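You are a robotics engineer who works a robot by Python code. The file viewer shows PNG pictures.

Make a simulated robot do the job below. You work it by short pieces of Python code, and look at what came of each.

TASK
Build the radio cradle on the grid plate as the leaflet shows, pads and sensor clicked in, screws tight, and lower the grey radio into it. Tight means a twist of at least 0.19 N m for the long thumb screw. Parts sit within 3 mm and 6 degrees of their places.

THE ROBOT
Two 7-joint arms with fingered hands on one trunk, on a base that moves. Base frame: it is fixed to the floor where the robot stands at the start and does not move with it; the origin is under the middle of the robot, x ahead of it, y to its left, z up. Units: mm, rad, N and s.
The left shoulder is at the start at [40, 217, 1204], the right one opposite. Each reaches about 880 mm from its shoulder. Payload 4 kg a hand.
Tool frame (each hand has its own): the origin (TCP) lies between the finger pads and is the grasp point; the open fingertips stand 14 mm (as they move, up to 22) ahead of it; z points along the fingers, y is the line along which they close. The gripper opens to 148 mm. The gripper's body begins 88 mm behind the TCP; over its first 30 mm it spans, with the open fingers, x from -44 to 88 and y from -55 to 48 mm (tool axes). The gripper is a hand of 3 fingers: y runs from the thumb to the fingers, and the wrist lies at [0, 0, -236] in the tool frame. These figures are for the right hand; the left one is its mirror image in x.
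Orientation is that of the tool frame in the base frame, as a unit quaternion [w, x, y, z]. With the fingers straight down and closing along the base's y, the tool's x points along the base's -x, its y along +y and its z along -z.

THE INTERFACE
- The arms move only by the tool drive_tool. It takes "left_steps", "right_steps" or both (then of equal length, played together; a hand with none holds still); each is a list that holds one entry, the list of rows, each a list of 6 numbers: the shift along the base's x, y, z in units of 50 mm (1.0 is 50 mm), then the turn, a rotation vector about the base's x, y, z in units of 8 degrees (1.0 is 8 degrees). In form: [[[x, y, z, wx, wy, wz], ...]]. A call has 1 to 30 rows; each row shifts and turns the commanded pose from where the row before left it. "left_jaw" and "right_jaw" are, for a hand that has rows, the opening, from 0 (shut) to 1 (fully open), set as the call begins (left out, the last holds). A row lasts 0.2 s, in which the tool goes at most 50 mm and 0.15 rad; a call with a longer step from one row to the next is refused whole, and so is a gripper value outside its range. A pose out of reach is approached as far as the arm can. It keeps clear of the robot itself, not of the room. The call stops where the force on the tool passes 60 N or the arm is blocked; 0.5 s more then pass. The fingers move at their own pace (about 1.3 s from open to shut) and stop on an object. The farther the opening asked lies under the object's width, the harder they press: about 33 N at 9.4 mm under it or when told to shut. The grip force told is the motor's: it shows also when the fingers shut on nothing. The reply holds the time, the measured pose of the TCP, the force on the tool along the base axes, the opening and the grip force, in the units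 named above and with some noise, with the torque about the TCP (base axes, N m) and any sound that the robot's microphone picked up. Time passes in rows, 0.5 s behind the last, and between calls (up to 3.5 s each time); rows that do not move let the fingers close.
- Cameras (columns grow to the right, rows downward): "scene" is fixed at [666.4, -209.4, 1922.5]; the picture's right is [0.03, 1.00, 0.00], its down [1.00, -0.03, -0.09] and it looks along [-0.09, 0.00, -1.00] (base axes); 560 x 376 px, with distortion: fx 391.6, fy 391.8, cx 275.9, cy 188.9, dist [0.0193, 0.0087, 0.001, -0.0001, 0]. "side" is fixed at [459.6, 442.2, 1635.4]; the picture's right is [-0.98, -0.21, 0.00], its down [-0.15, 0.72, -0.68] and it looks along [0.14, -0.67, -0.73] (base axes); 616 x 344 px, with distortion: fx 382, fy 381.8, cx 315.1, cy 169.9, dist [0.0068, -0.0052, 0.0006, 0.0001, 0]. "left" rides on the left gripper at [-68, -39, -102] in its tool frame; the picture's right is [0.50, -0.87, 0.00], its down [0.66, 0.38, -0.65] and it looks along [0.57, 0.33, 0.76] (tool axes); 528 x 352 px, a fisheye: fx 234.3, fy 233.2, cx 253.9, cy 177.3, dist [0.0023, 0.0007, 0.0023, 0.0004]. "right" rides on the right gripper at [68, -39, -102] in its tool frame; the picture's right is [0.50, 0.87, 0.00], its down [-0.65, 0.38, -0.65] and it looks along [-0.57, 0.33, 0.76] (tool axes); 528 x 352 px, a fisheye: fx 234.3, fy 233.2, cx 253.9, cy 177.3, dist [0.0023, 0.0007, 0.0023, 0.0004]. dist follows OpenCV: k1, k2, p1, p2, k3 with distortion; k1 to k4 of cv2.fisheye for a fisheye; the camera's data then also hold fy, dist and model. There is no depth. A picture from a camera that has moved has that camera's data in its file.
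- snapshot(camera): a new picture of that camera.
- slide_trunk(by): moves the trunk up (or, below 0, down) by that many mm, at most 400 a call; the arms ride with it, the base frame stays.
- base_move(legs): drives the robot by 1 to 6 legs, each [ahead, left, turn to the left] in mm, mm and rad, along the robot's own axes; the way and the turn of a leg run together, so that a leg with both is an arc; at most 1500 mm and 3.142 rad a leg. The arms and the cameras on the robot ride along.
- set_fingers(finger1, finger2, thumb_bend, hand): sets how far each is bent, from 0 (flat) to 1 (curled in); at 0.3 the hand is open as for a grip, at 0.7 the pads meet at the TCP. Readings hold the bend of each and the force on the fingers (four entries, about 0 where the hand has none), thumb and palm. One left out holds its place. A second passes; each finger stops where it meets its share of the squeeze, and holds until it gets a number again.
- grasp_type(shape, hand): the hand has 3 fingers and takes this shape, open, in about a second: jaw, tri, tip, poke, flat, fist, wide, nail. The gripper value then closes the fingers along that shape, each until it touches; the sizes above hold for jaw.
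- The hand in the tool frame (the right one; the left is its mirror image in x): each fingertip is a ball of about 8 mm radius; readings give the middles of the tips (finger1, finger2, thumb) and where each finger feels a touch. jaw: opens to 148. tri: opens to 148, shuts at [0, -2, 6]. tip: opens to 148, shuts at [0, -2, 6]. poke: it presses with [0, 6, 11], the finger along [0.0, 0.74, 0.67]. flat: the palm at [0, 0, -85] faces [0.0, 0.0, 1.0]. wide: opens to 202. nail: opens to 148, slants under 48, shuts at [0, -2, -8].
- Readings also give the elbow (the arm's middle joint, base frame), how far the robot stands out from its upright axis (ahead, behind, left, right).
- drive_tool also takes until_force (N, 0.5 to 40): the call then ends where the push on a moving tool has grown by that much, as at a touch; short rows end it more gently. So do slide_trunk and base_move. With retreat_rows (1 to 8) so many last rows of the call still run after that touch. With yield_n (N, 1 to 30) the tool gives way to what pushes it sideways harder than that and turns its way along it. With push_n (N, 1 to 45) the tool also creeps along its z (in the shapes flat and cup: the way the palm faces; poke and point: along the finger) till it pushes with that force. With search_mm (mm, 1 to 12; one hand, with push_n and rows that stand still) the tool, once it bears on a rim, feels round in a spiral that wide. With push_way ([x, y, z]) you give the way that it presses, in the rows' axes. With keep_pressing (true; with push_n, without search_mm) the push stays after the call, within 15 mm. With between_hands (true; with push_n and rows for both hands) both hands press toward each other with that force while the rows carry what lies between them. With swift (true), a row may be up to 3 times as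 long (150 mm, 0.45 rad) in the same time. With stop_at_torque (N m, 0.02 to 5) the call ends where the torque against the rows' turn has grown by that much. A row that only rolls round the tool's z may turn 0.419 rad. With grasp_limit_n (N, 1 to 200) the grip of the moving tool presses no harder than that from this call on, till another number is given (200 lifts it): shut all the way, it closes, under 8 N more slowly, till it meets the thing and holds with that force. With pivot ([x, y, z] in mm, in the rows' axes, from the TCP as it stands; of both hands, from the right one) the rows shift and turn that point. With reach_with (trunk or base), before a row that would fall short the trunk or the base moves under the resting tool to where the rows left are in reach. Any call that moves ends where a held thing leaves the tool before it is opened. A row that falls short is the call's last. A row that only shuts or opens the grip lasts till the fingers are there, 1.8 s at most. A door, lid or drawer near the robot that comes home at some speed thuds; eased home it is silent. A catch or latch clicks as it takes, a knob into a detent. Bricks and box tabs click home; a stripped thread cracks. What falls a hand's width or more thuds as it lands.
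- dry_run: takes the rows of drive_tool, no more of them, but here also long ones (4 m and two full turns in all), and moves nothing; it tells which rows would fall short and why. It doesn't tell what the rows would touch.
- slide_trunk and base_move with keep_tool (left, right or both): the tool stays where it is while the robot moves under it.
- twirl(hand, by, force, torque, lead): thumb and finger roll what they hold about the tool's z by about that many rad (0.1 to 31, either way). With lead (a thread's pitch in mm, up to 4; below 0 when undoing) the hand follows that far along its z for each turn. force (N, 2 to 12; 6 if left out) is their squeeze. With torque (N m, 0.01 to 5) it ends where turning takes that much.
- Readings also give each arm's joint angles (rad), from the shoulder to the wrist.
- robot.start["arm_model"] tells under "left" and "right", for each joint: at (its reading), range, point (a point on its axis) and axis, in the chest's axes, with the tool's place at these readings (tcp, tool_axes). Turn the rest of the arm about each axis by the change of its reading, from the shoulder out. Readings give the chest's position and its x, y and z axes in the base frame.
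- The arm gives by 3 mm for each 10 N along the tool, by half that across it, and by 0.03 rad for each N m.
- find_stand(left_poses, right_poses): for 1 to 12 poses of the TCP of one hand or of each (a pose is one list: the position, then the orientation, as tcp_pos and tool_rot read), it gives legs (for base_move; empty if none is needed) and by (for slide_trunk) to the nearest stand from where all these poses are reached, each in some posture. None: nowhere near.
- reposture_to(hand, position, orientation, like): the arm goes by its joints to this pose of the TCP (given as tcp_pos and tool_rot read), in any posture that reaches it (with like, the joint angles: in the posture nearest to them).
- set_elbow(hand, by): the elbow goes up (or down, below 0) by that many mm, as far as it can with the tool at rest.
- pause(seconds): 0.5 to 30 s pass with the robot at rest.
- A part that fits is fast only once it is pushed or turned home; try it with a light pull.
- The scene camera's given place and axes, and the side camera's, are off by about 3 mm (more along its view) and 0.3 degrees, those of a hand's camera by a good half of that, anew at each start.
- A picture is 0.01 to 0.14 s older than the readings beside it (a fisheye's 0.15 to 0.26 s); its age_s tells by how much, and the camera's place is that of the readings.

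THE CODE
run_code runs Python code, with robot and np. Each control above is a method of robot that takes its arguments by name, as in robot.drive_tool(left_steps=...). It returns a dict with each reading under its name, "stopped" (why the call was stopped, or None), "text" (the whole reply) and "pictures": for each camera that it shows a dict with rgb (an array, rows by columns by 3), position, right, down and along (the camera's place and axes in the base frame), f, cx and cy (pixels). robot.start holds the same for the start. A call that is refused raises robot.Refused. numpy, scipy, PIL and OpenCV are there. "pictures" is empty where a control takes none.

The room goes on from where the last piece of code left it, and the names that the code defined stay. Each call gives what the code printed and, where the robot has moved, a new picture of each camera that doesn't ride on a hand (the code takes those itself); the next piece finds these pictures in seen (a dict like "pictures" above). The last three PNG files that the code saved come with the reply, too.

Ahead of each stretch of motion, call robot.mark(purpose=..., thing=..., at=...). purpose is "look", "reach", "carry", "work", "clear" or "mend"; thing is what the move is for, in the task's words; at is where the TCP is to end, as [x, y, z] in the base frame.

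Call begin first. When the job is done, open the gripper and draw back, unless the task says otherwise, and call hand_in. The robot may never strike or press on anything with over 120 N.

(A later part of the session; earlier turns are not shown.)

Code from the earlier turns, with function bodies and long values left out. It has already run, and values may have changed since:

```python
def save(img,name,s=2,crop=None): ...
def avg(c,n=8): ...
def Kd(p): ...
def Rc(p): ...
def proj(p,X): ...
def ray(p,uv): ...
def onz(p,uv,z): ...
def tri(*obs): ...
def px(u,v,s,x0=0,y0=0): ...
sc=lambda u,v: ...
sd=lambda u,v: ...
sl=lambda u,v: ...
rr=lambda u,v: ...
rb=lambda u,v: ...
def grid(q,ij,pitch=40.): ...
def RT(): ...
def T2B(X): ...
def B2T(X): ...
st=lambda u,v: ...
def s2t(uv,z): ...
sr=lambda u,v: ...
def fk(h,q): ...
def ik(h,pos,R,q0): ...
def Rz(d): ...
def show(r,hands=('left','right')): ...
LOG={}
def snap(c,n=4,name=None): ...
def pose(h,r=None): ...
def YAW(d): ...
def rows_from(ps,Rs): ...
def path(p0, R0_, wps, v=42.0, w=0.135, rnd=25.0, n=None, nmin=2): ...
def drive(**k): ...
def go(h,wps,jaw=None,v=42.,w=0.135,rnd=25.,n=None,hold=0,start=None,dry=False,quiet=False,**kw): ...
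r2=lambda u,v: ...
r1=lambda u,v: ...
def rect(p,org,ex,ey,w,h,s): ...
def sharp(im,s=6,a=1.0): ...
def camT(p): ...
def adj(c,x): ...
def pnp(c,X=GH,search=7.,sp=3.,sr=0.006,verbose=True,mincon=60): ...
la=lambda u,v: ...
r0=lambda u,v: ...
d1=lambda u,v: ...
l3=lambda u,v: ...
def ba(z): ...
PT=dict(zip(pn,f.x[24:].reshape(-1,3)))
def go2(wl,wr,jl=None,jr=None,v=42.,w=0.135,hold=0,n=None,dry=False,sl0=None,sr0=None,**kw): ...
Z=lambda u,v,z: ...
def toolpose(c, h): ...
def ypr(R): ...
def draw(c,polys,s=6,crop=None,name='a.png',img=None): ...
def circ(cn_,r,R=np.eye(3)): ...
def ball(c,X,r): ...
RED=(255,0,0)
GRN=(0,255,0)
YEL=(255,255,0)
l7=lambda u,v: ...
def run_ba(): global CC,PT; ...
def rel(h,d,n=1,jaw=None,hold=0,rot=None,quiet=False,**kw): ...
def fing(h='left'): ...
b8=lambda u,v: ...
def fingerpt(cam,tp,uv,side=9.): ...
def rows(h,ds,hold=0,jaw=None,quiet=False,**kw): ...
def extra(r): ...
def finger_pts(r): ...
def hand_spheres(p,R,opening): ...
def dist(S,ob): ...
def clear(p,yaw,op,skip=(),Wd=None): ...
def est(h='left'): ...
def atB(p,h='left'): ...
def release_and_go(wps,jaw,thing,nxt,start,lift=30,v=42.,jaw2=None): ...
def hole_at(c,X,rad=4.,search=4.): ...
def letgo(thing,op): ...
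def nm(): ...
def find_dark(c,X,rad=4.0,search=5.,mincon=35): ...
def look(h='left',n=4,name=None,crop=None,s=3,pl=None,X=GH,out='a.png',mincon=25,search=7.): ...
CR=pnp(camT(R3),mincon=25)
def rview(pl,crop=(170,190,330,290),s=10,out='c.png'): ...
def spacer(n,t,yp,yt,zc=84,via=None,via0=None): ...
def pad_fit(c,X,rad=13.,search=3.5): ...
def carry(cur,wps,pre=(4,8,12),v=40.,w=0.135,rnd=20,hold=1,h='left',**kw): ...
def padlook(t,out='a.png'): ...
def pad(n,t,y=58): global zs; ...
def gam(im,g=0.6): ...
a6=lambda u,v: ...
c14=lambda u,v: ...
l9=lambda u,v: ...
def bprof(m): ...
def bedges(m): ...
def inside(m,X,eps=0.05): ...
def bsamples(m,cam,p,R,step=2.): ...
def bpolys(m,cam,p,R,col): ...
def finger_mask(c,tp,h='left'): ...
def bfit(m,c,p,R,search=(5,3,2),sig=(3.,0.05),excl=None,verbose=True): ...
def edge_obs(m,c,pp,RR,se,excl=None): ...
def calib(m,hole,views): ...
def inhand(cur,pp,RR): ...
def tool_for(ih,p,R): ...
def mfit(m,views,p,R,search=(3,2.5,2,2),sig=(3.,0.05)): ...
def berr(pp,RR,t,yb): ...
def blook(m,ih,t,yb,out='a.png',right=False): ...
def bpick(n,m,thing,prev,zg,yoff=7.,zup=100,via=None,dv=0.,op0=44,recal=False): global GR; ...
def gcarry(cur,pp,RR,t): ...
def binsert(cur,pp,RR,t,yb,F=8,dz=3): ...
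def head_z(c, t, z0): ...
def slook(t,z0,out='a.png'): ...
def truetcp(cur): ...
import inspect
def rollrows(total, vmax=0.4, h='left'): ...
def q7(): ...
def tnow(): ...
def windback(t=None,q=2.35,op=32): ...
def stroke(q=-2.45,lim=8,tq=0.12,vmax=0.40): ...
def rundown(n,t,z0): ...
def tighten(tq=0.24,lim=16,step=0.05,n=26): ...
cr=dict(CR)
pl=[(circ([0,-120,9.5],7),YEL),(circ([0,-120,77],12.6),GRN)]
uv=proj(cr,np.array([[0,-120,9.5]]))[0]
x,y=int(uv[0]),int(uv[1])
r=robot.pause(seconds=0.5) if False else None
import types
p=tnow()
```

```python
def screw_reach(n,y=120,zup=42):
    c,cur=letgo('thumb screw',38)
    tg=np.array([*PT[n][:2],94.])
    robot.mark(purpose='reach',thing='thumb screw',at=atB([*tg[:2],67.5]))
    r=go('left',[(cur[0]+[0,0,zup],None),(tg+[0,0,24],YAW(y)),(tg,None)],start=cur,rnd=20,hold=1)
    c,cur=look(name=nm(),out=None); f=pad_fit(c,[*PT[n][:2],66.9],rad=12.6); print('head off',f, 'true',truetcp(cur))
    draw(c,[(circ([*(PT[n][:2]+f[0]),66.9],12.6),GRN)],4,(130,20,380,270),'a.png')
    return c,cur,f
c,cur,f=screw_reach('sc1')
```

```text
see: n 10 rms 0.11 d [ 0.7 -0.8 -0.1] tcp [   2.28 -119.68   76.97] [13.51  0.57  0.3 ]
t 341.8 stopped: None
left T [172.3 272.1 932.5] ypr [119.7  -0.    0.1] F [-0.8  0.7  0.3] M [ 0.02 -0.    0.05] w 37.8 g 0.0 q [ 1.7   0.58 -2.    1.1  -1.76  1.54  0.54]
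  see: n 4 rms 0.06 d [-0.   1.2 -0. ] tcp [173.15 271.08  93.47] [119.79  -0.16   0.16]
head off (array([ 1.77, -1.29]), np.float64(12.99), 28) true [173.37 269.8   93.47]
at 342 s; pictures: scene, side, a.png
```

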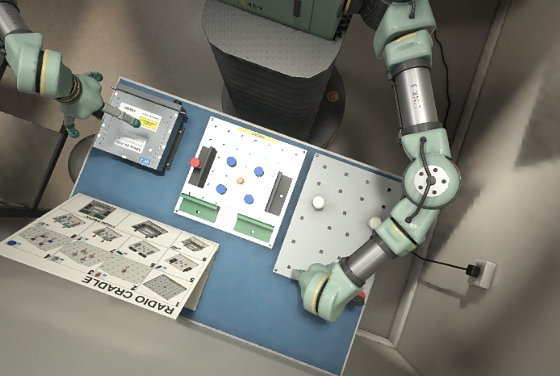

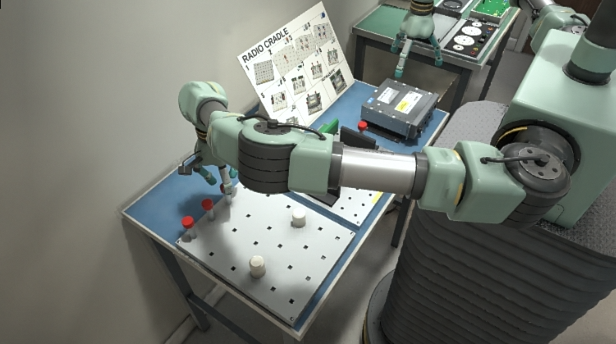

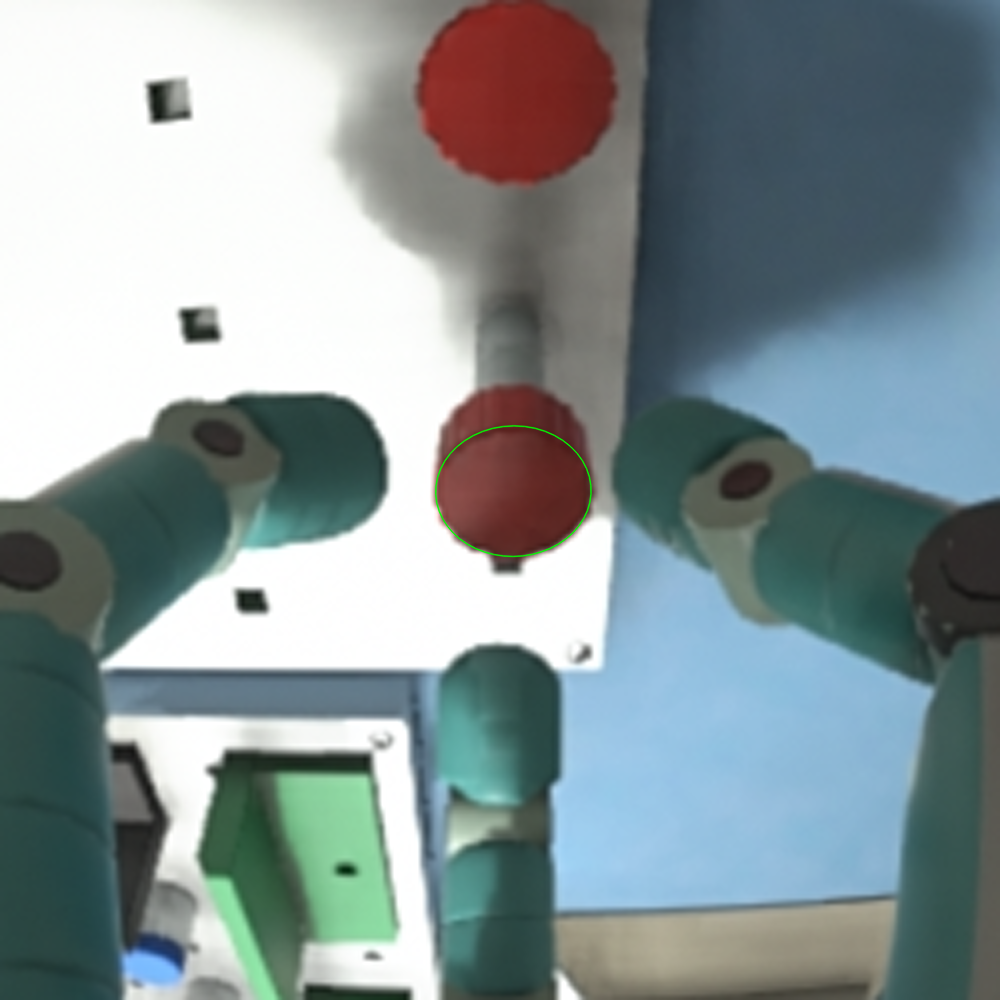

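```python
def screw_grip(n,c,cur):
    f=pad_fit(c,[*PT[n][:2],68.5],rad=12.6); print(f); assert f[2]>15 and np.linalg.norm(f[0])<3.5
    k=PT[n][:2]+f[0]-truetcp(cur)[:2]; dz=cur[0][2]-67.5
    r=rows('left',[[k[0],k[1],-4],[0,0,-(dz-4)*0.4],[0,0,-(dz-4)*0.4],[0,0,-(dz-4)*0.2]],hold=1)
    print('true',tnow())
    r=rows('left',[[0,0,0]],hold=1,jaw=0,grasp_limit_n=20); assert 19<r['left_width']<26
    c,cur=look(name=nm(),out=None); f=pad_fit(c,[*PT[n][:2],68.5],rad=12.6); print('in hand',PT[n][:2]+f[0]-truetcp(cur)[:2],f)
    return c,cur
c,cur=screw_grip('sc1',c,cur)
p=tnow(); R=pose('left')[1]
for y in (200,210):
    print(y, go('left',[(p+[0,0,30],None),([100,200,150],YAW((y+120)/2)),([0,120,140],YAW(y)),([0,120,103],None)],start=(p,R),dry=True)['text'][:60])
```

```text
(array([ 1.74, -0.36]), np.float64(12.83), 22)
t 343.0 stopped: None
left T [174.  270.8 907.7] ypr [119.6  -0.    0.1] F [-0.1  0.6  0.1] M [-0.01 -0.01 -0.01] w 37.8 g 0.1 q [ 1.65  0.56 -2.    1.06 -1.76  1.5   0.54]
  tips [[-23.0, 13.4, 5.7], [23.0, 13.0, 5.4], [0.2, -25.8, 6.4]] ff [0.1, 0.0, 0.0, 0.1, 0.0, 0.0]
true [175.43 267.55  68.04]
t 344.5 stopped: None
left T [174.1 270.9 907.2] ypr [119.7  -0.    0.1] F [ 0.4 -0.3  0.6] M [0.01 0.   0.02] w 20.9 g 13.9 q [ 1.65  0.56 -2.    1.06 -1.76  1.5   0.54]
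   left_mean force : [-0.02, 0.09, 0.03]
   left_touch : [[-10.9, 6.8, 5.4], [11.4, 7.0, 5.5], [-0.4, -12.2, 6.9]]
  tips [[-16.6, 8.6, 5.6], [16.6, 9.5, 4.9], [0.1, -16.6, 6.5]] ff [13.1, 12.2, 0.0, 0.1, 12.8, 0.0]
  see: n 4 rms 0.05 d [-1.1  0.3  0.1] tcp [176.96 268.76  67.99] [119.72  -0.08   0.19]
in hand [-0.87 -2.2 ] (array([ 2.3 , -3.56]), np.float64(12.43), 26)
14 rows; every row is in reach
left fingertips at the last pose, as now bent (base frame): [[574.0, -200.0, 936.0], [606.0, -201.0, 937.0], [590.0, -175.0, 936.0]]
200 every row is in reach
left fingertips at the last pose, as n
16 rows; every row is in reach
left fingertips at the last pose, as now bent (base frame): [[575.0, -203.0, 937.0], [607.0, -198.0, 938.0], [587.0, -175.0, 937.0]]
210 every row is in reach
left fingertips at the last pose, as n
at 344 s; pictures: scene, side
```

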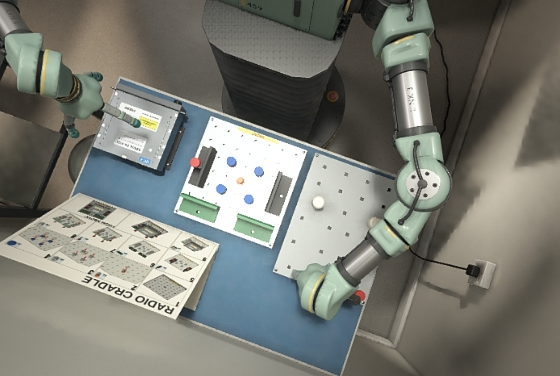

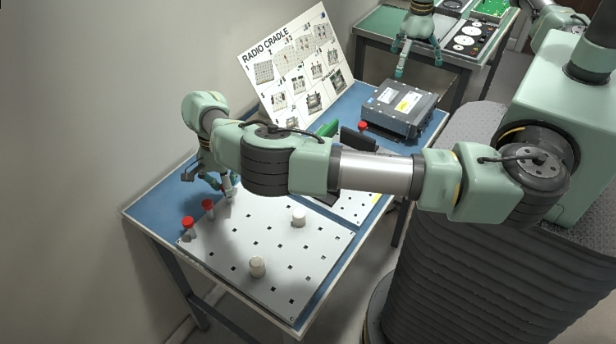

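```python
def tipfit(c,cur,t,out='a.png',crop=(205,70,305,200),s=9):
    tt=truetcp(cur); ax=cur[1][:,2]
    pl=[(circ([*t[:2],9.5],4.5),GRN),(circ(tt+ax*82,4),RED),(circ(tt+ax*66,7),YEL),(circ(tt-ax*1.5,12.6),RED)]
    draw(c,pl,s,crop,out,img=gam(c['rgb']))
t=(0,120)
robot.mark(purpose='carry',thing='thumb screw',at=atB([*t,80]))
st=(tnow(),pose('left')[1])
r=carry(st,[(st[0]+[0,0,48],None),([*t,120],YAW(208)),([*t,103],None)],rnd=16)
c,cur=look(name=nm(),out=None); print(truetcp(cur),tnow()); tipfit(c,cur,t)
draw(c,[],2,None,'b.png')
```

```text
t 348.7 stopped: None
left T [ -0.6 122.9 943.4] ypr [-152.1    0.     0.1] F [1.3 0.3 0. ] M [ 0.02  0.04 -0.01] w 21.0 g 13.8 q [ 1.68  0.62 -1.82  1.97 -2.05  1.64  2.92]
   left_touch : [[-11.4, 7.4, 6.3], [10.8, 7.4, 5.2], [-0.3, -11.8, 5.0]]
  tips [[-16.6, 8.6, 5.6], [16.6, 9.5, 4.9], [-0.4, -16.8, 4.9]] ff [13.5, 12.6, 0.1, 0.0, 12.4, 0.1]
  see: n 11 rms 0.06 d [-0.5 -1.   1.6] tcp [ -0.97 119.49 104.96] [-151.99    0.14    0.03]
[  0.32 119.68 104.96] [  0.8  119.68 103.74]
at 349 s; pictures: scene, side, a.png, b.png
```

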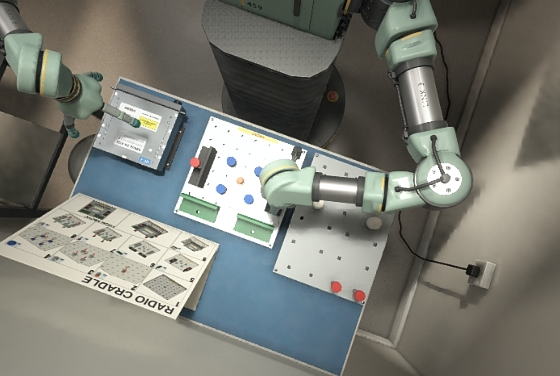

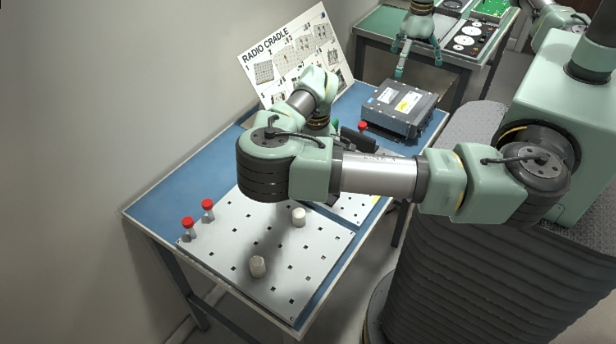

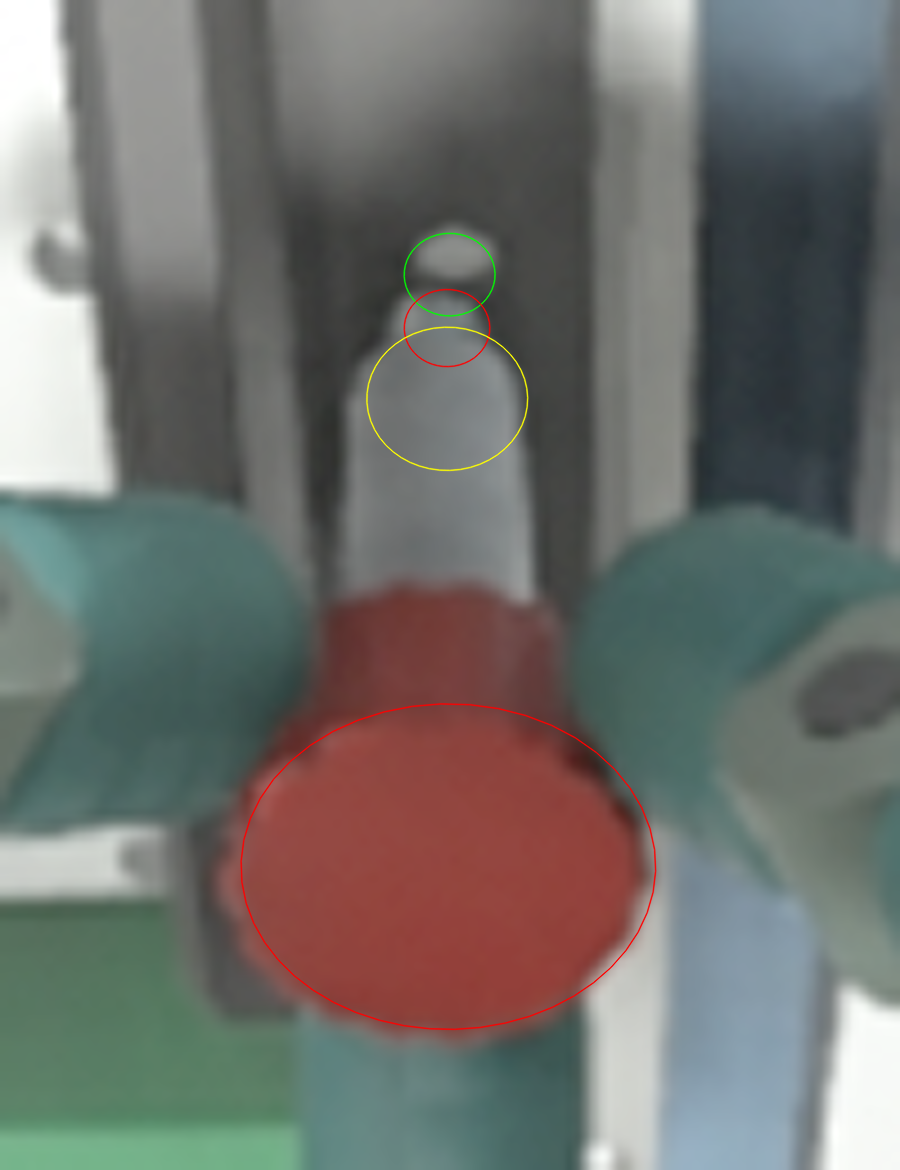

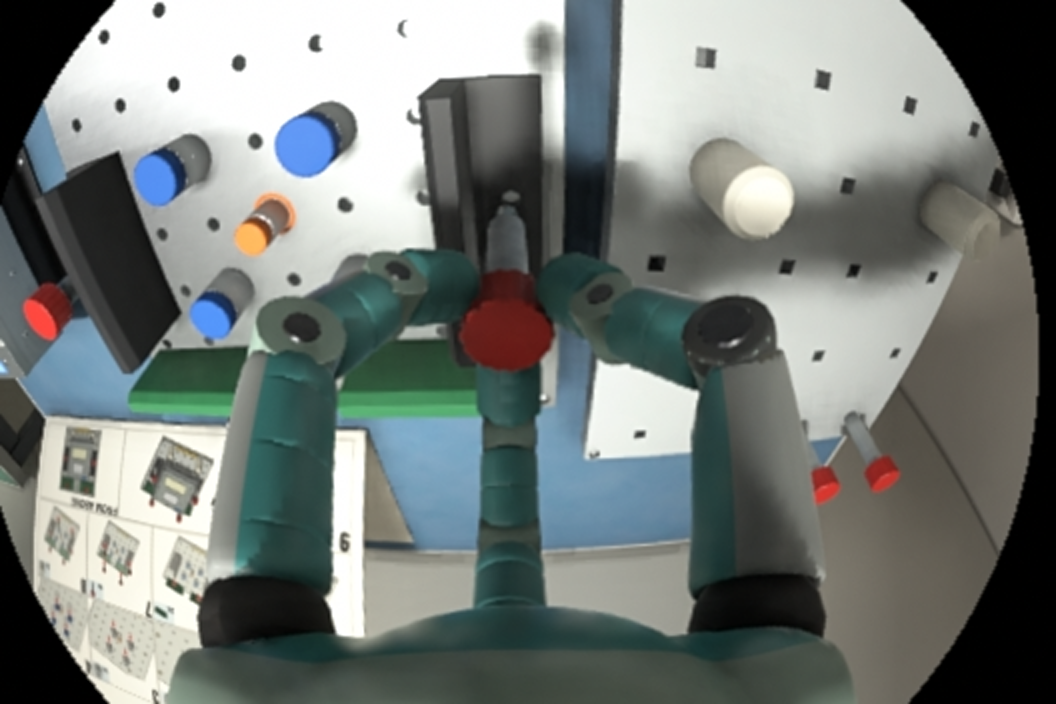

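```python
r=rows('left',[[-0.5,1.4,-4],[0,0,-3]]+[[0,0,-2.5]]*10,until_force=4)
print(tnow())
c,cur=look(name=nm(),out=None); print(truetcp(cur),tnow()); tipfit(c,cur,t); print(head_z(c,t,cur[0][2]+2.5))
```

```text
t 351.4 stopped: stopped in row 11 (left hand): the force on the tool changed by as much as was asked; the commanded pose now lies on the row's line, as far along as the tool got
left T [ -0.5 124.3 919.3] ypr [-152.1    0.     0.1] F [0.4 1.2 1.1] M [ 0.04 -0.01 -0.03] w 21.7 g 17.8 q [ 1.63  0.62 -1.83  1.97 -2.09  1.61  2.93]
   left_touch : [[-10.3, 6.9, 5.0], [10.8, 6.3, 4.8], [0.1, -11.5, 4.1]]
   stopped in row 11 (left hand) : the force on the tool changed by as much as was asked; the commanded pose now lies on the row's line, as far along as the tool got
  tips [[-16.6, 8.6, 5.6], [16.6, 9.5, 4.9], [-0.4, -16.8, 4.9]] ff [16.5, 16.2, 0.1, 0.0, 16.5, 0.0]
[  0.88 121.11  79.64]
  see: n 12 rms 0.15 d [-1.6 -0.   0.3] tcp [ -1.66 120.8   80.62] [-151.96    0.11    0.18]
[ -0.37 120.98  80.62] [  0.88 121.11  79.64]
(np.float64(82.75), -0.37, np.float64(12.82), 36)
at 351 s; pictures: scene, side, a.png
```

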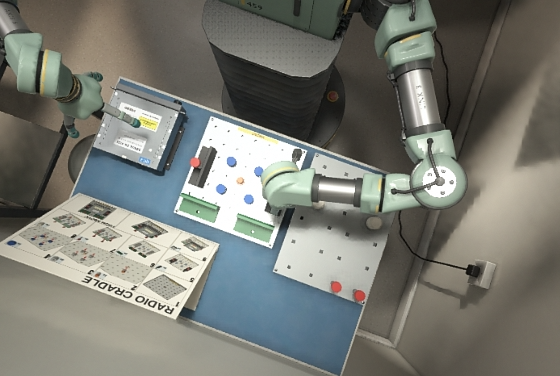

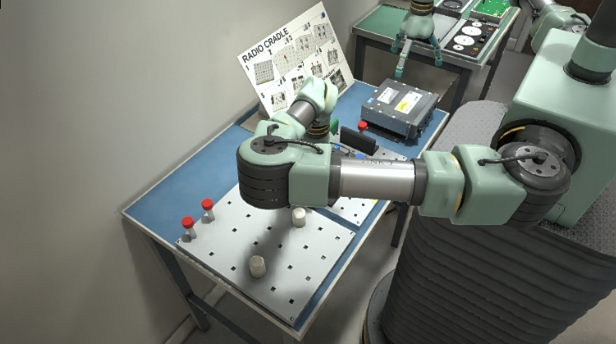

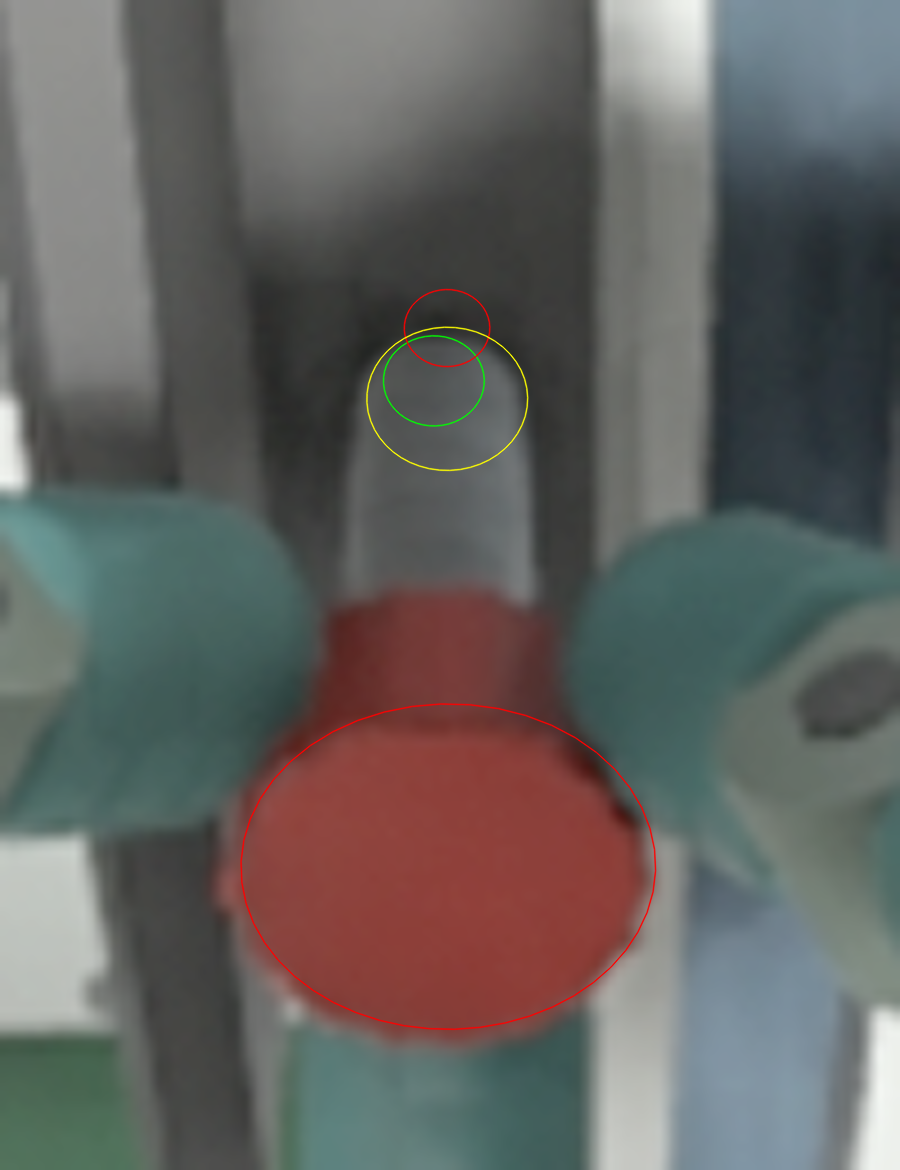

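```python
def firststroke(t,d,q=-2.45):
    robot.mark(purpose='work',thing='thumb screw',at=atB([*t,76.5]))
    rw=[[*map(float,RT()@np.array(d,float)/50.),0,0,0]]+rollrows(q-q7(),0.33)
    r=drive(left_steps=[rw],left_jaw=0.,grasp_limit_n=8,stop_at_torque=0.12); show(r,('left',)); extra(r); fing(); return r
r=firststroke(t,[-0.2,-0.8,-1.0])
c,cur,hz=slook(t,82); print(truetcp(cur),tnow())
```

```text
t 355.8 stopped: None
left T [ -1.1 123.7 920.1] ypr [-100.1    0.1    0.2] F [ 0.7  1.4 -2.6] M [-0.04 -0.05  0.06] w 22.7 g 8.0 q [ 1.93  0.48 -2.27  1.97 -1.76  1.15 -2.29]
   left_touch : [[-11.6, 7.1, 5.5], [12.1, 7.1, 4.8], [-0.4, -11.4, 5.0]]
  tips [[-15.7, 10.5, 6.0], [17.1, 8.9, 4.9], [0.1, -18.0, 4.8]] ff [6.9, 7.0, 0.0, 0.1, 6.4, 0.0]
  see: n 5 rms 0.09 d [-0.8 -1.4 -0.2] tcp [ -1.62 119.11  78.71] [-99.74   0.04  -0.09]
  head (np.float64(80.59), -0.41, np.float64(12.73), 32)
[ -0.97 120.24  78.71] [  0.28 120.44  80.44]
at 356 s; pictures: scene, side, a.png
```

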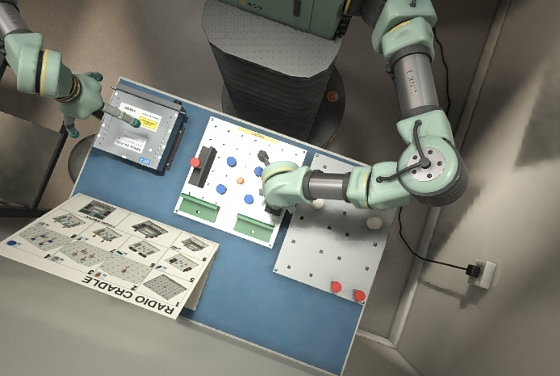

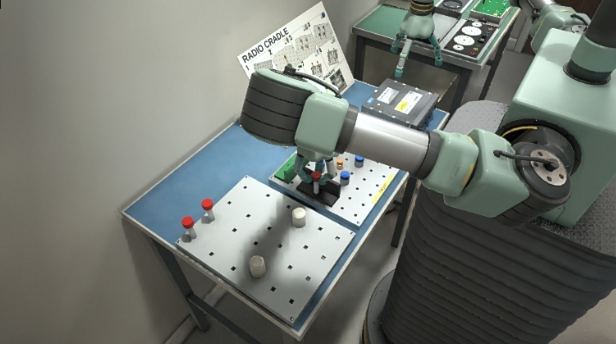

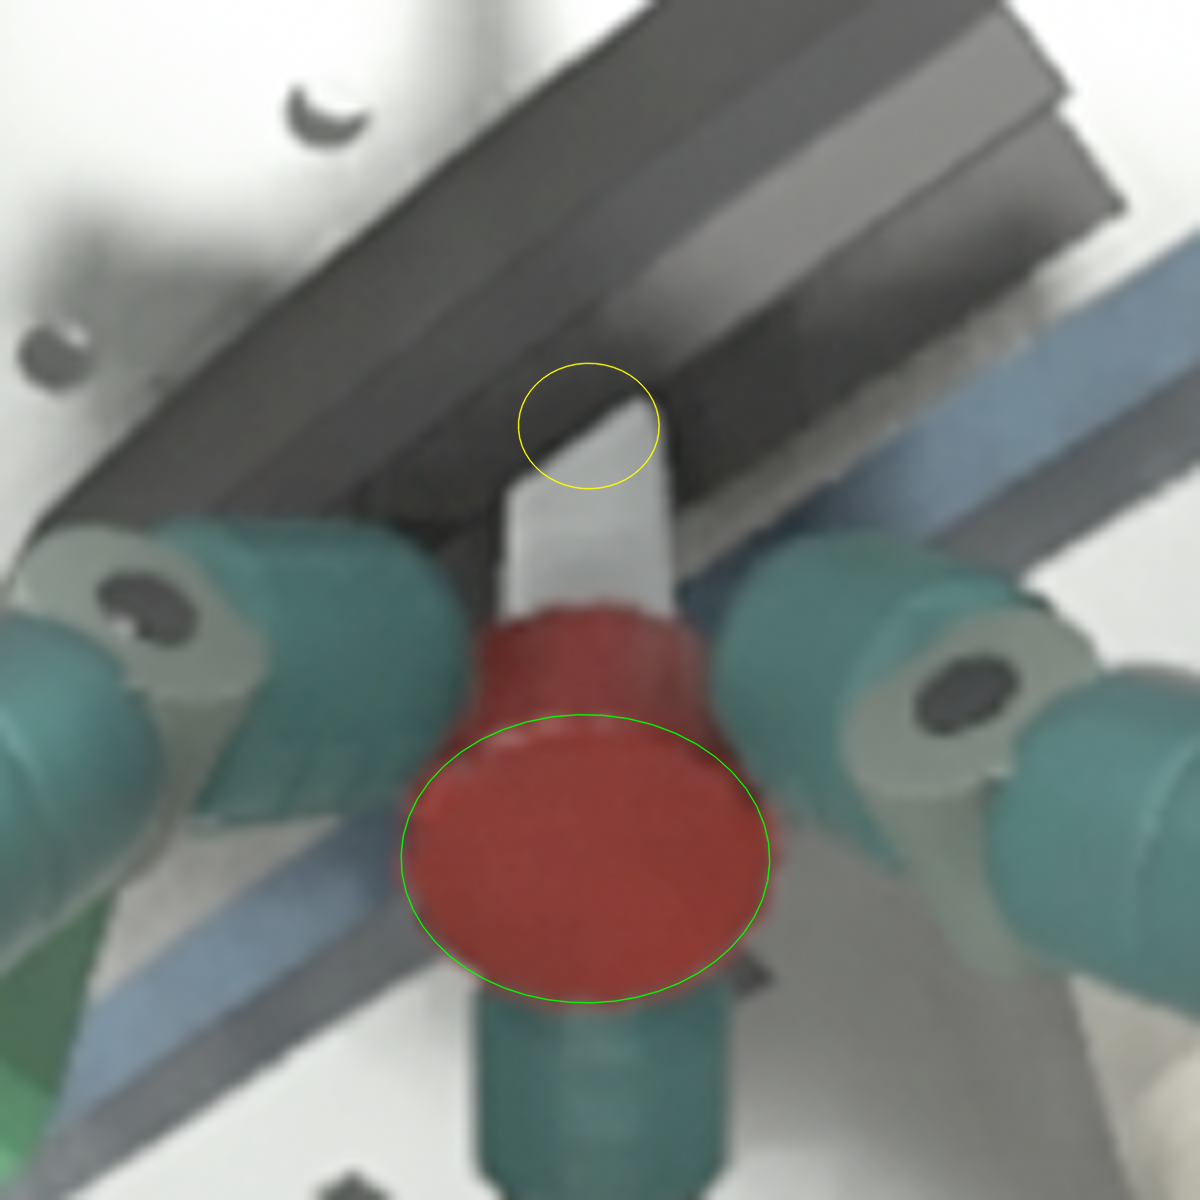

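```python
def rundown(n,t,z0):
    for k in range(n):
        windback(t,q=2.8); r=stroke(q=-2.8)
        if r['stopped']: break
    return slook(t,z0)
c,cur,hz=rundown(5,(*t,77),77.5); print(truetcp(cur))
```

```text
t 359.4 stopped: None
left T [ -2.1 122.6 918.3] ypr [-169.    -0.1   -0.1] F [ 0.6  0.2 -0.4] M [0.02 0.01 0.02] w 33.0 g 0.0 q [ 1.45  0.64 -1.62  1.97 -2.27  1.81  2.54]
t 363.9 stopped: None
left T [ -1.4 121.1 917.1] ypr [-115.    0.   -0.] F [ 1.9 -1.8 -0.1] M [ 0.   -0.01  0.05] w 21.4 g 8.3 q [ 1.89  0.5  -2.24  1.97 -1.81  1.17 -2.54]
   left_touch : [[-10.5, 7.1, 5.9], [12.0, 6.8, 6.1], [0.6, -12.0, 7.0]]
t 367.7 stopped: None
left T [ -2.5 122.8 916.6] ypr [-168.7    0.     0.1] F [ 0.1  0.8 -0.4] M [-0.    0.01 -0.01] w 32.3 g 0.1 q [ 1.47  0.64 -1.62  1.97 -2.26  1.81  2.54]
t 372.2 stopped: None
left T [ -2.3 123.7 916.2] ypr [-115.     0.2   -0.1] F [-0.2 -3.3  0. ] M [ 0.01 -0.05  0.  ] w 21.9 g 7.9 q [ 1.89  0.5  -2.24  1.96 -1.8   1.17 -2.55]
   left_touch : [[-10.1, 8.1, 5.1], [10.8, 6.6, 6.4], [-0.9, -11.2, 4.8]]
t 376.7 stopped: None
left T [ -2.5 124.7 917.2] ypr [-168.3   -0.1    0. ] F [-0.5  0.5 -0.4] M [-0.02  0.   -0.01] w 31.9 g 0.1 q [ 1.47  0.64 -1.62  1.97 -2.26  1.81  2.55]
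t 381.2 stopped: None
left T [ -2.6 122.8 916.7] ypr [-115.2    0.1    0.1] F [ 1.6 -1.6  0.6] M [ 0.   -0.06  0.05] w 20.4 g 8.1 q [ 1.9   0.5  -2.23  1.97 -1.8   1.18 -2.56]
   left_touch : [[-11.1, 6.6, 5.2], [10.5, 7.8, 7.2], [1.4, -12.0, 6.1]]
t 385.9 stopped: None
left T [ -0.  125.  916.9] ypr [-168.2    0.3    0. ] F [-0.1  0.5  0.7] M [-0.02  0.01 -0.05] w 31.6 g 0.0 q [ 1.48  0.64 -1.64  1.96 -2.24  1.79  2.56]
t 390.5 stopped: stopped in row 16 (left hand): the torque grew by the amount asked; the commanded pose is now the measured one
left T [  0.  124.7 916.4] ypr [-111.3    0.2    0.2] F [ 0.5  0.1 -0.5] M [0.01 0.02 0.2 ] w 21.8 g 8.2 q [ 1.89  0.5  -2.23  1.96 -1.8   1.18 -2.49]
   left_touch : [[-10.9, 8.9, 6.1], [10.8, 5.6, 5.7], [0.4, -11.4, 5.3]]
   stopped in row 16 (left hand) : the torque grew by the amount asked; the commanded pose is now the measured one
  see: n 7 rms 0.13 d [-3.  -0.5 -1. ] tcp [ -0.97 120.27  76.82] [-111.91    0.28    0.18]
  head (np.float64(76.84), -0.19, np.float64(12.71), 33)
[ -0.1  121.24  76.81]
at 390 s; pictures: scene, side, a.png
```

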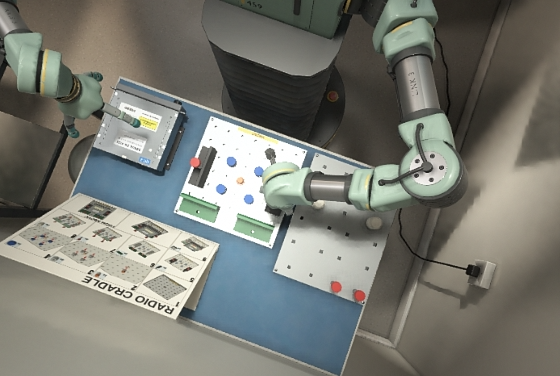

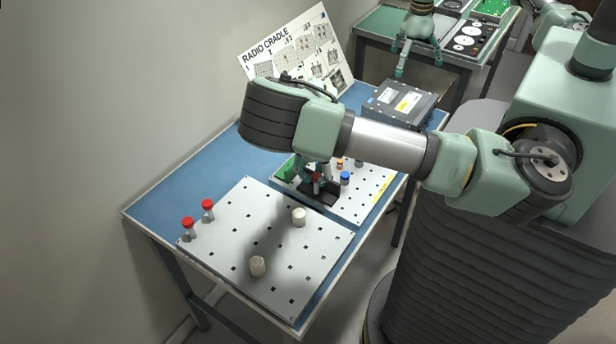

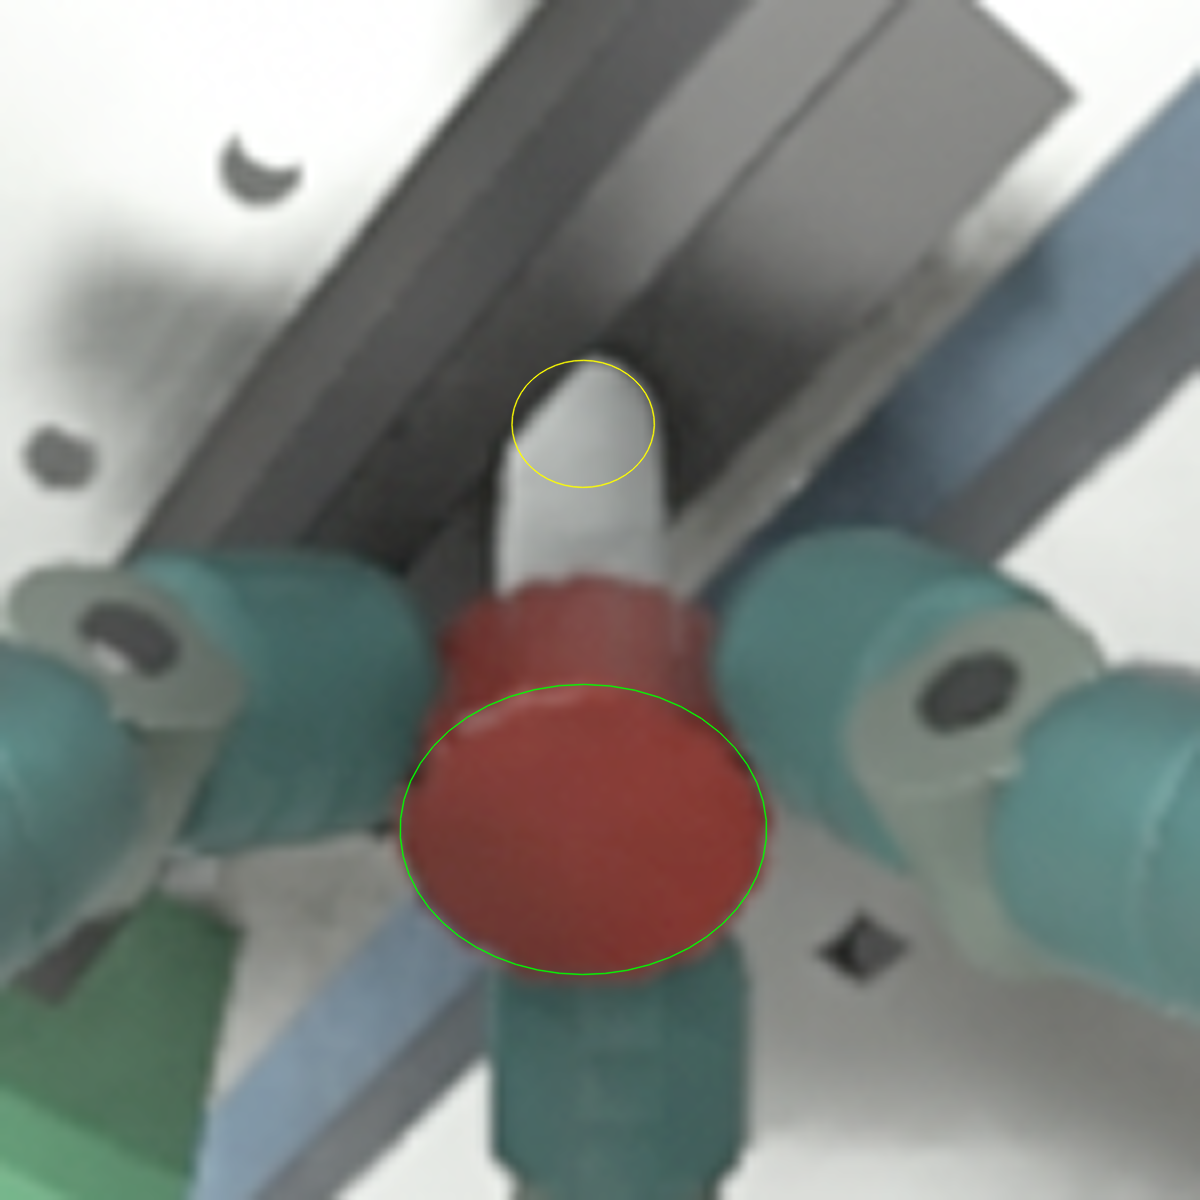

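```python
r=tighten(tq=0.08,step=0.03,n=12)
```

```text
t 392.2 stopped: stopped in row 5 (left hand): the torque grew by the amount asked; the commanded pose is now the measured one
left T [  0.  124.3 915.4] ypr [-115.     0.3    0.2] F [ 1.7  0.9 -0.1] M [0.01 0.01 0.21] w 21.9 g 16.3 q [ 1.89  0.5  -2.24  1.96 -1.8   1.18 -2.56]
   left_touch : [[-11.9, 8.3, 5.7], [9.2, 5.4, 4.7], [-0.2, -13.2, 4.7]]
   stopped in row 5 (left hand) : the torque grew by the amount asked; the commanded pose is now the measured one
  tips [[-15.8, 11.6, 5.9], [13.3, 7.7, 4.8], [-0.7, -17.9, 5.4]] ff [17.5, 10.9, 0.0, 0.0, 17.1, 0.0]
turned -3.7
at 392 s; pictures: scene, side
```

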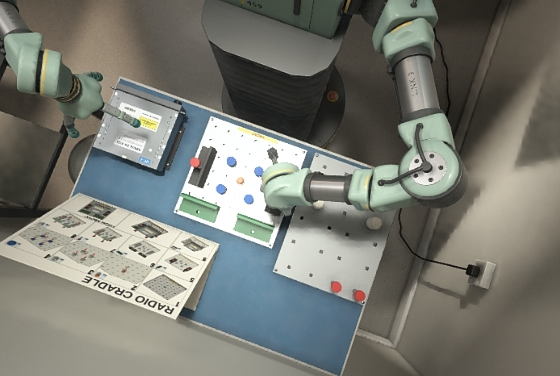

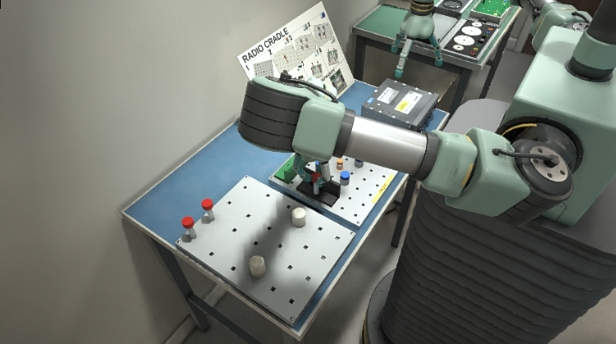

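```python
rw=[[0,0,0,0,0,-0.03/np.radians(8)]]*4+[[0.]*6]*2
r=drive(left_steps=[rw],stop_at_torque=0.15); show(r,('left',)); extra(r); fing()
```

```text
t 393.6 stopped: None
left T [  0.2 124.2 915.3] ypr [-121.6    0.5    0.2] F [1.7 0.9 0.1] M [ 0.03 -0.01  0.32] w 21.8 g 16.1 q [ 1.89  0.5  -2.24  1.95 -1.79  1.18 -2.68]
   left_mean force : [1.07, 0.33, 0.54]
   left_touch : [[-11.4, 8.0, 5.1], [9.0, 5.5, 5.0], [0.1, -12.4, 6.0]]
  tips [[-15.8, 11.6, 5.9], [13.3, 7.7, 4.8], [-0.7, -17.9, 5.4]] ff [17.3, 11.2, 0.0, 0.1, 17.2, 0.0]
at 394 s; pictures: scene, side
```

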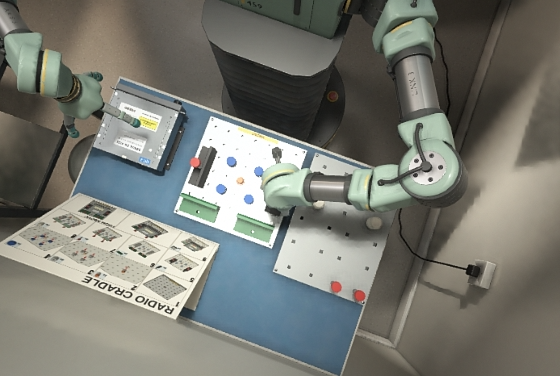

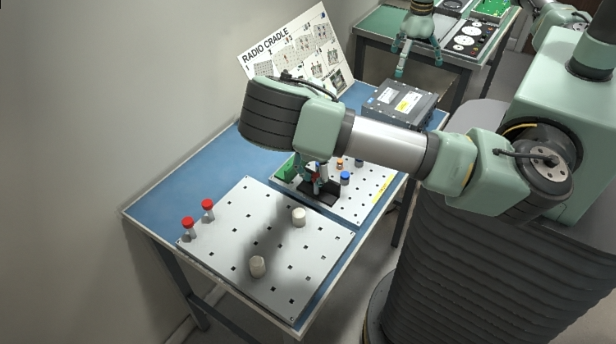

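```python
def screw_reach(n,y,zup=42):
    c,cur=letgo('thumb screw',38)
    tg=np.array([*PT[n][:2],94.])+[1.2,-0.3,0]; st=(tnow(),pose('left')[1])
    robot.mark(purpose='reach',thing='thumb screw',at=atB([*tg[:2],68]))
    r=go('left',[(st[0]+[0,0,zup],Rz(10)@st[1]),(tg+[0,0,24],YAW(y-5)),(tg,YAW(y))],start=st,rnd=20,hold=1,w=0.14)
    c,cur=look(name=nm(),out=None); f=pad_fit(c,[*PT[n][:2],69.5],rad=12.6); print('head off',f, 'true',truetcp(cur))
    draw(c,[(circ([*(PT[n][:2]+f[0]),69.5],12.6),GRN)],4,(130,20,380,270),'a.png')
    return c,cur,f
c,cur,f=screw_reach('sc2',0)
```

```text
see: n 9 rms 0.14 d [-2.6 -1.1  0.5] tcp [ -0.51 120.89  75.72] [-121.9     0.37   -0.11]
t 399.6 stopped: None
left T [172.9 335.3 934.1] ypr [0.2 0.1 0.1] F [-0.1 -0.3  0.2] M [ 0.02  0.03 -0.05] w 37.6 g 0.0 q [ 1.76  0.61 -2.17  1.   -1.59  1.48 -1.72]
  see: n 6 rms 0.09 d [ 0.  -0.4  0.2] tcp [175.95 332.26  94.37] [ 0.13  0.11 -0.01]
head off (array([2.26, 0.61]), np.float64(12.56), 43) true [174.72 332.7   94.37]
at 400 s; pictures: scene, side, a.png
```

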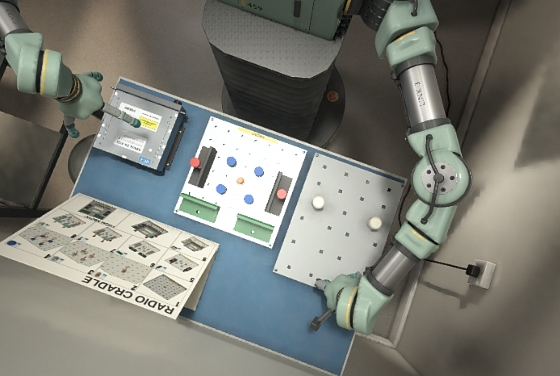

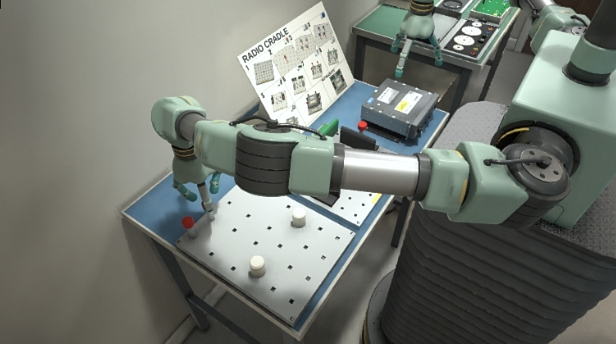

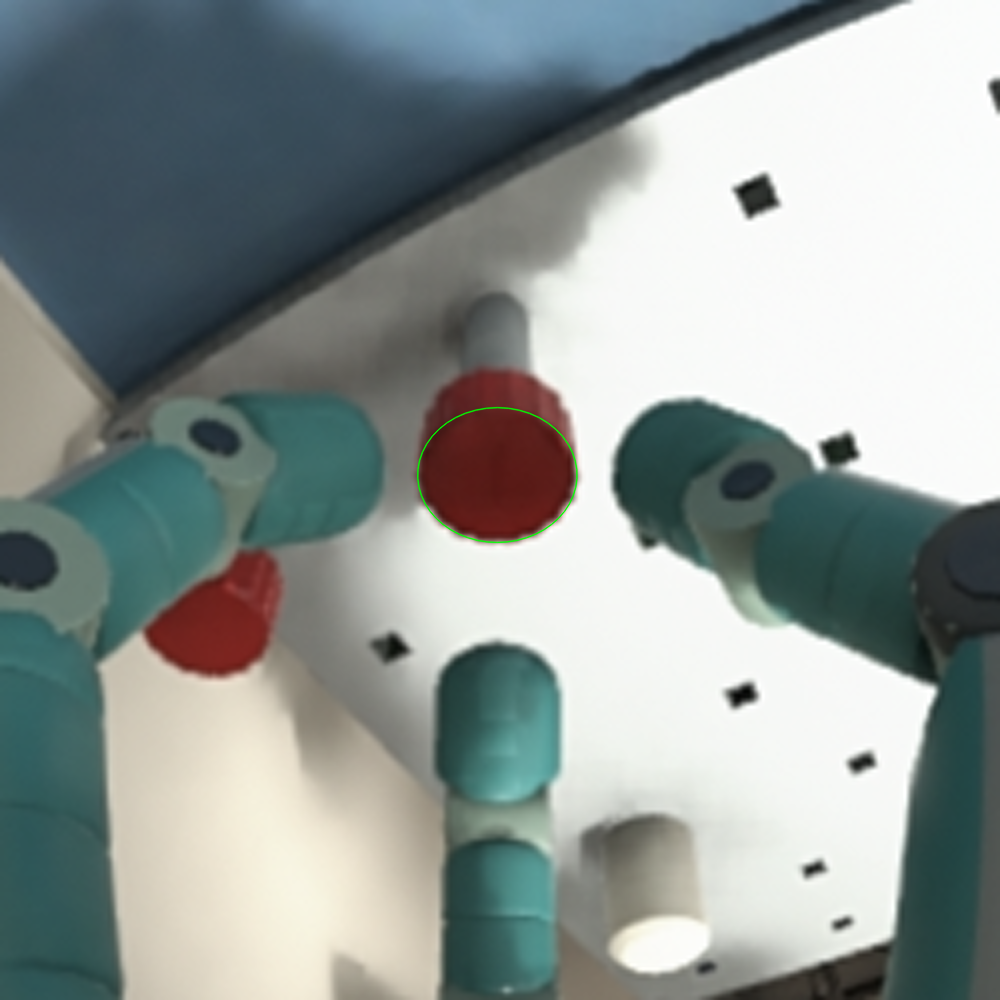

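```python
def screw_grip(n,c,cur):
    f=pad_fit(c,[*PT[n][:2],69.2],rad=12.6); print(f); assert f[2]>15 and np.linalg.norm(f[0])<3.8
    k=PT[n][:2]+f[0]-truetcp(cur)[:2]; dz=cur[0][2]-68
    r=rows('left',[[k[0],k[1],-4],[0,0,-(dz-4)*0.4],[0,0,-(dz-4)*0.4],[0,0,-(dz-4)*0.2]],hold=1)
    print('true',tnow())
    r=rows('left',[[0,0,0]],hold=1,jaw=0,grasp_limit_n=20); assert 19<r['left_width']<26
    c,cur=look(name=nm(),out=None); f=pad_fit(c,[*PT[n][:2],69.5],rad=12.6); print('in hand',PT[n][:2]+f[0]-truetcp(cur)[:2],f)
    return c,cur
c,cur=screw_grip('sc2',c,cur)
st=(tnow(),pose('left')[1]); t=(120,-80)
wps=[(st[0]+[0,0,50],YAW(10)),([132,130,124],YAW(100)),([*t,122],YAW(195)),([*t,103],None)]
d=go('left',wps,start=st,dry=True,v=40,w=0.14,rnd=16)
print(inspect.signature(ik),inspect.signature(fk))
```

```text
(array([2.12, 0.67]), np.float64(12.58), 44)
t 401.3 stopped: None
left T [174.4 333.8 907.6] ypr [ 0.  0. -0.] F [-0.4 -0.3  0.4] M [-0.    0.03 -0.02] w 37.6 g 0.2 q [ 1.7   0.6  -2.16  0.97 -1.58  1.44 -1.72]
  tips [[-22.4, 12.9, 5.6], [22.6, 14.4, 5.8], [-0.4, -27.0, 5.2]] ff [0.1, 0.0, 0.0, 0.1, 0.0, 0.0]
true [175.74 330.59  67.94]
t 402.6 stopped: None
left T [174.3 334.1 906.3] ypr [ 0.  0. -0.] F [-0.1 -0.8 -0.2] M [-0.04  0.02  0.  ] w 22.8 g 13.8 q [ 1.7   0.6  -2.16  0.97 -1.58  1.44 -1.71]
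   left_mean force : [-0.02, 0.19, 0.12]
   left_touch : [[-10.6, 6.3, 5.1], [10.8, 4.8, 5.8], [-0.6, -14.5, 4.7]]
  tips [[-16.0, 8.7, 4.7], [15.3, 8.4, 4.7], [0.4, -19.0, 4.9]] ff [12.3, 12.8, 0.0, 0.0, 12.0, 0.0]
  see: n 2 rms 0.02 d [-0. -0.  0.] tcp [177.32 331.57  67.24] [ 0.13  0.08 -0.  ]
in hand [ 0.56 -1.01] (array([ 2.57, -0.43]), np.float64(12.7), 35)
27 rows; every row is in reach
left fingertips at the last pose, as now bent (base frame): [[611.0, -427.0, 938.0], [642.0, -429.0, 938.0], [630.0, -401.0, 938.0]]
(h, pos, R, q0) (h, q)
at 403 s; pictures: scene, side
```

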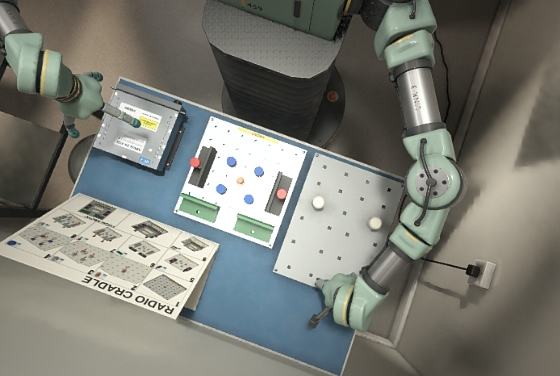

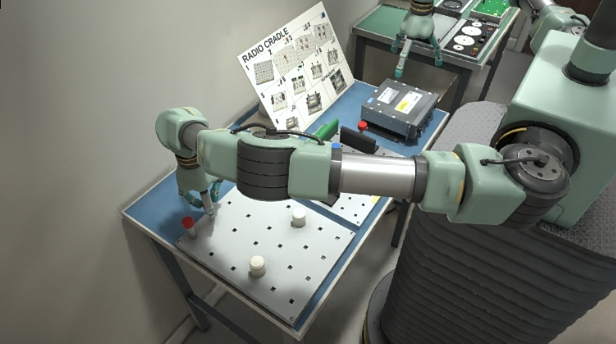

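```python
robot.mark(purpose='carry',thing='thumb screw',at=atB([*t,80]))
wps=[(st[0]+[0,0,50],YAW(8)),([132,130,124],YAW(98)),([*t,122],YAW(187)),([*t,103],YAW(191))]
r=carry(st,wps,w=0.14,rnd=16)
c,cur=look(name=nm(),out=None); print(truetcp(cur),tnow()); tipfit(c,cur,t)
draw(c,[],2,None,'b.png')
```

```text
t 409.7 stopped: None
left T [118.3 -76.8 942.8] ypr [-169.4    0.1   -0.4] F [-0.3 -0.1  0.4] M [ 0.01  0.03 -0.04] w 22.9 g 14.0 q [ 1.72 -0.05 -1.97  1.06 -1.68  1.53  2.35]
   left_touch : [[-11.1, 5.9, 5.1], [11.3, 5.0, 6.2], [-1.0, -12.9, 5.7]]
  tips [[-16.1, 7.6, 5.2], [14.5, 7.9, 6.5], [0.4, -19.0, 4.9]] ff [12.0, 11.7, 0.0, 0.1, 13.0, 0.0]
  see: n 1 rms 0.0 d [-2.8 -1.  -0.6] tcp [117.9  -79.71 102.38] [-169.14    0.21   -0.58]
[119.19 -79.92 102.38] [119.69 -80.08 103.14]
at 410 s; pictures: scene, side, a.png, b.png
```

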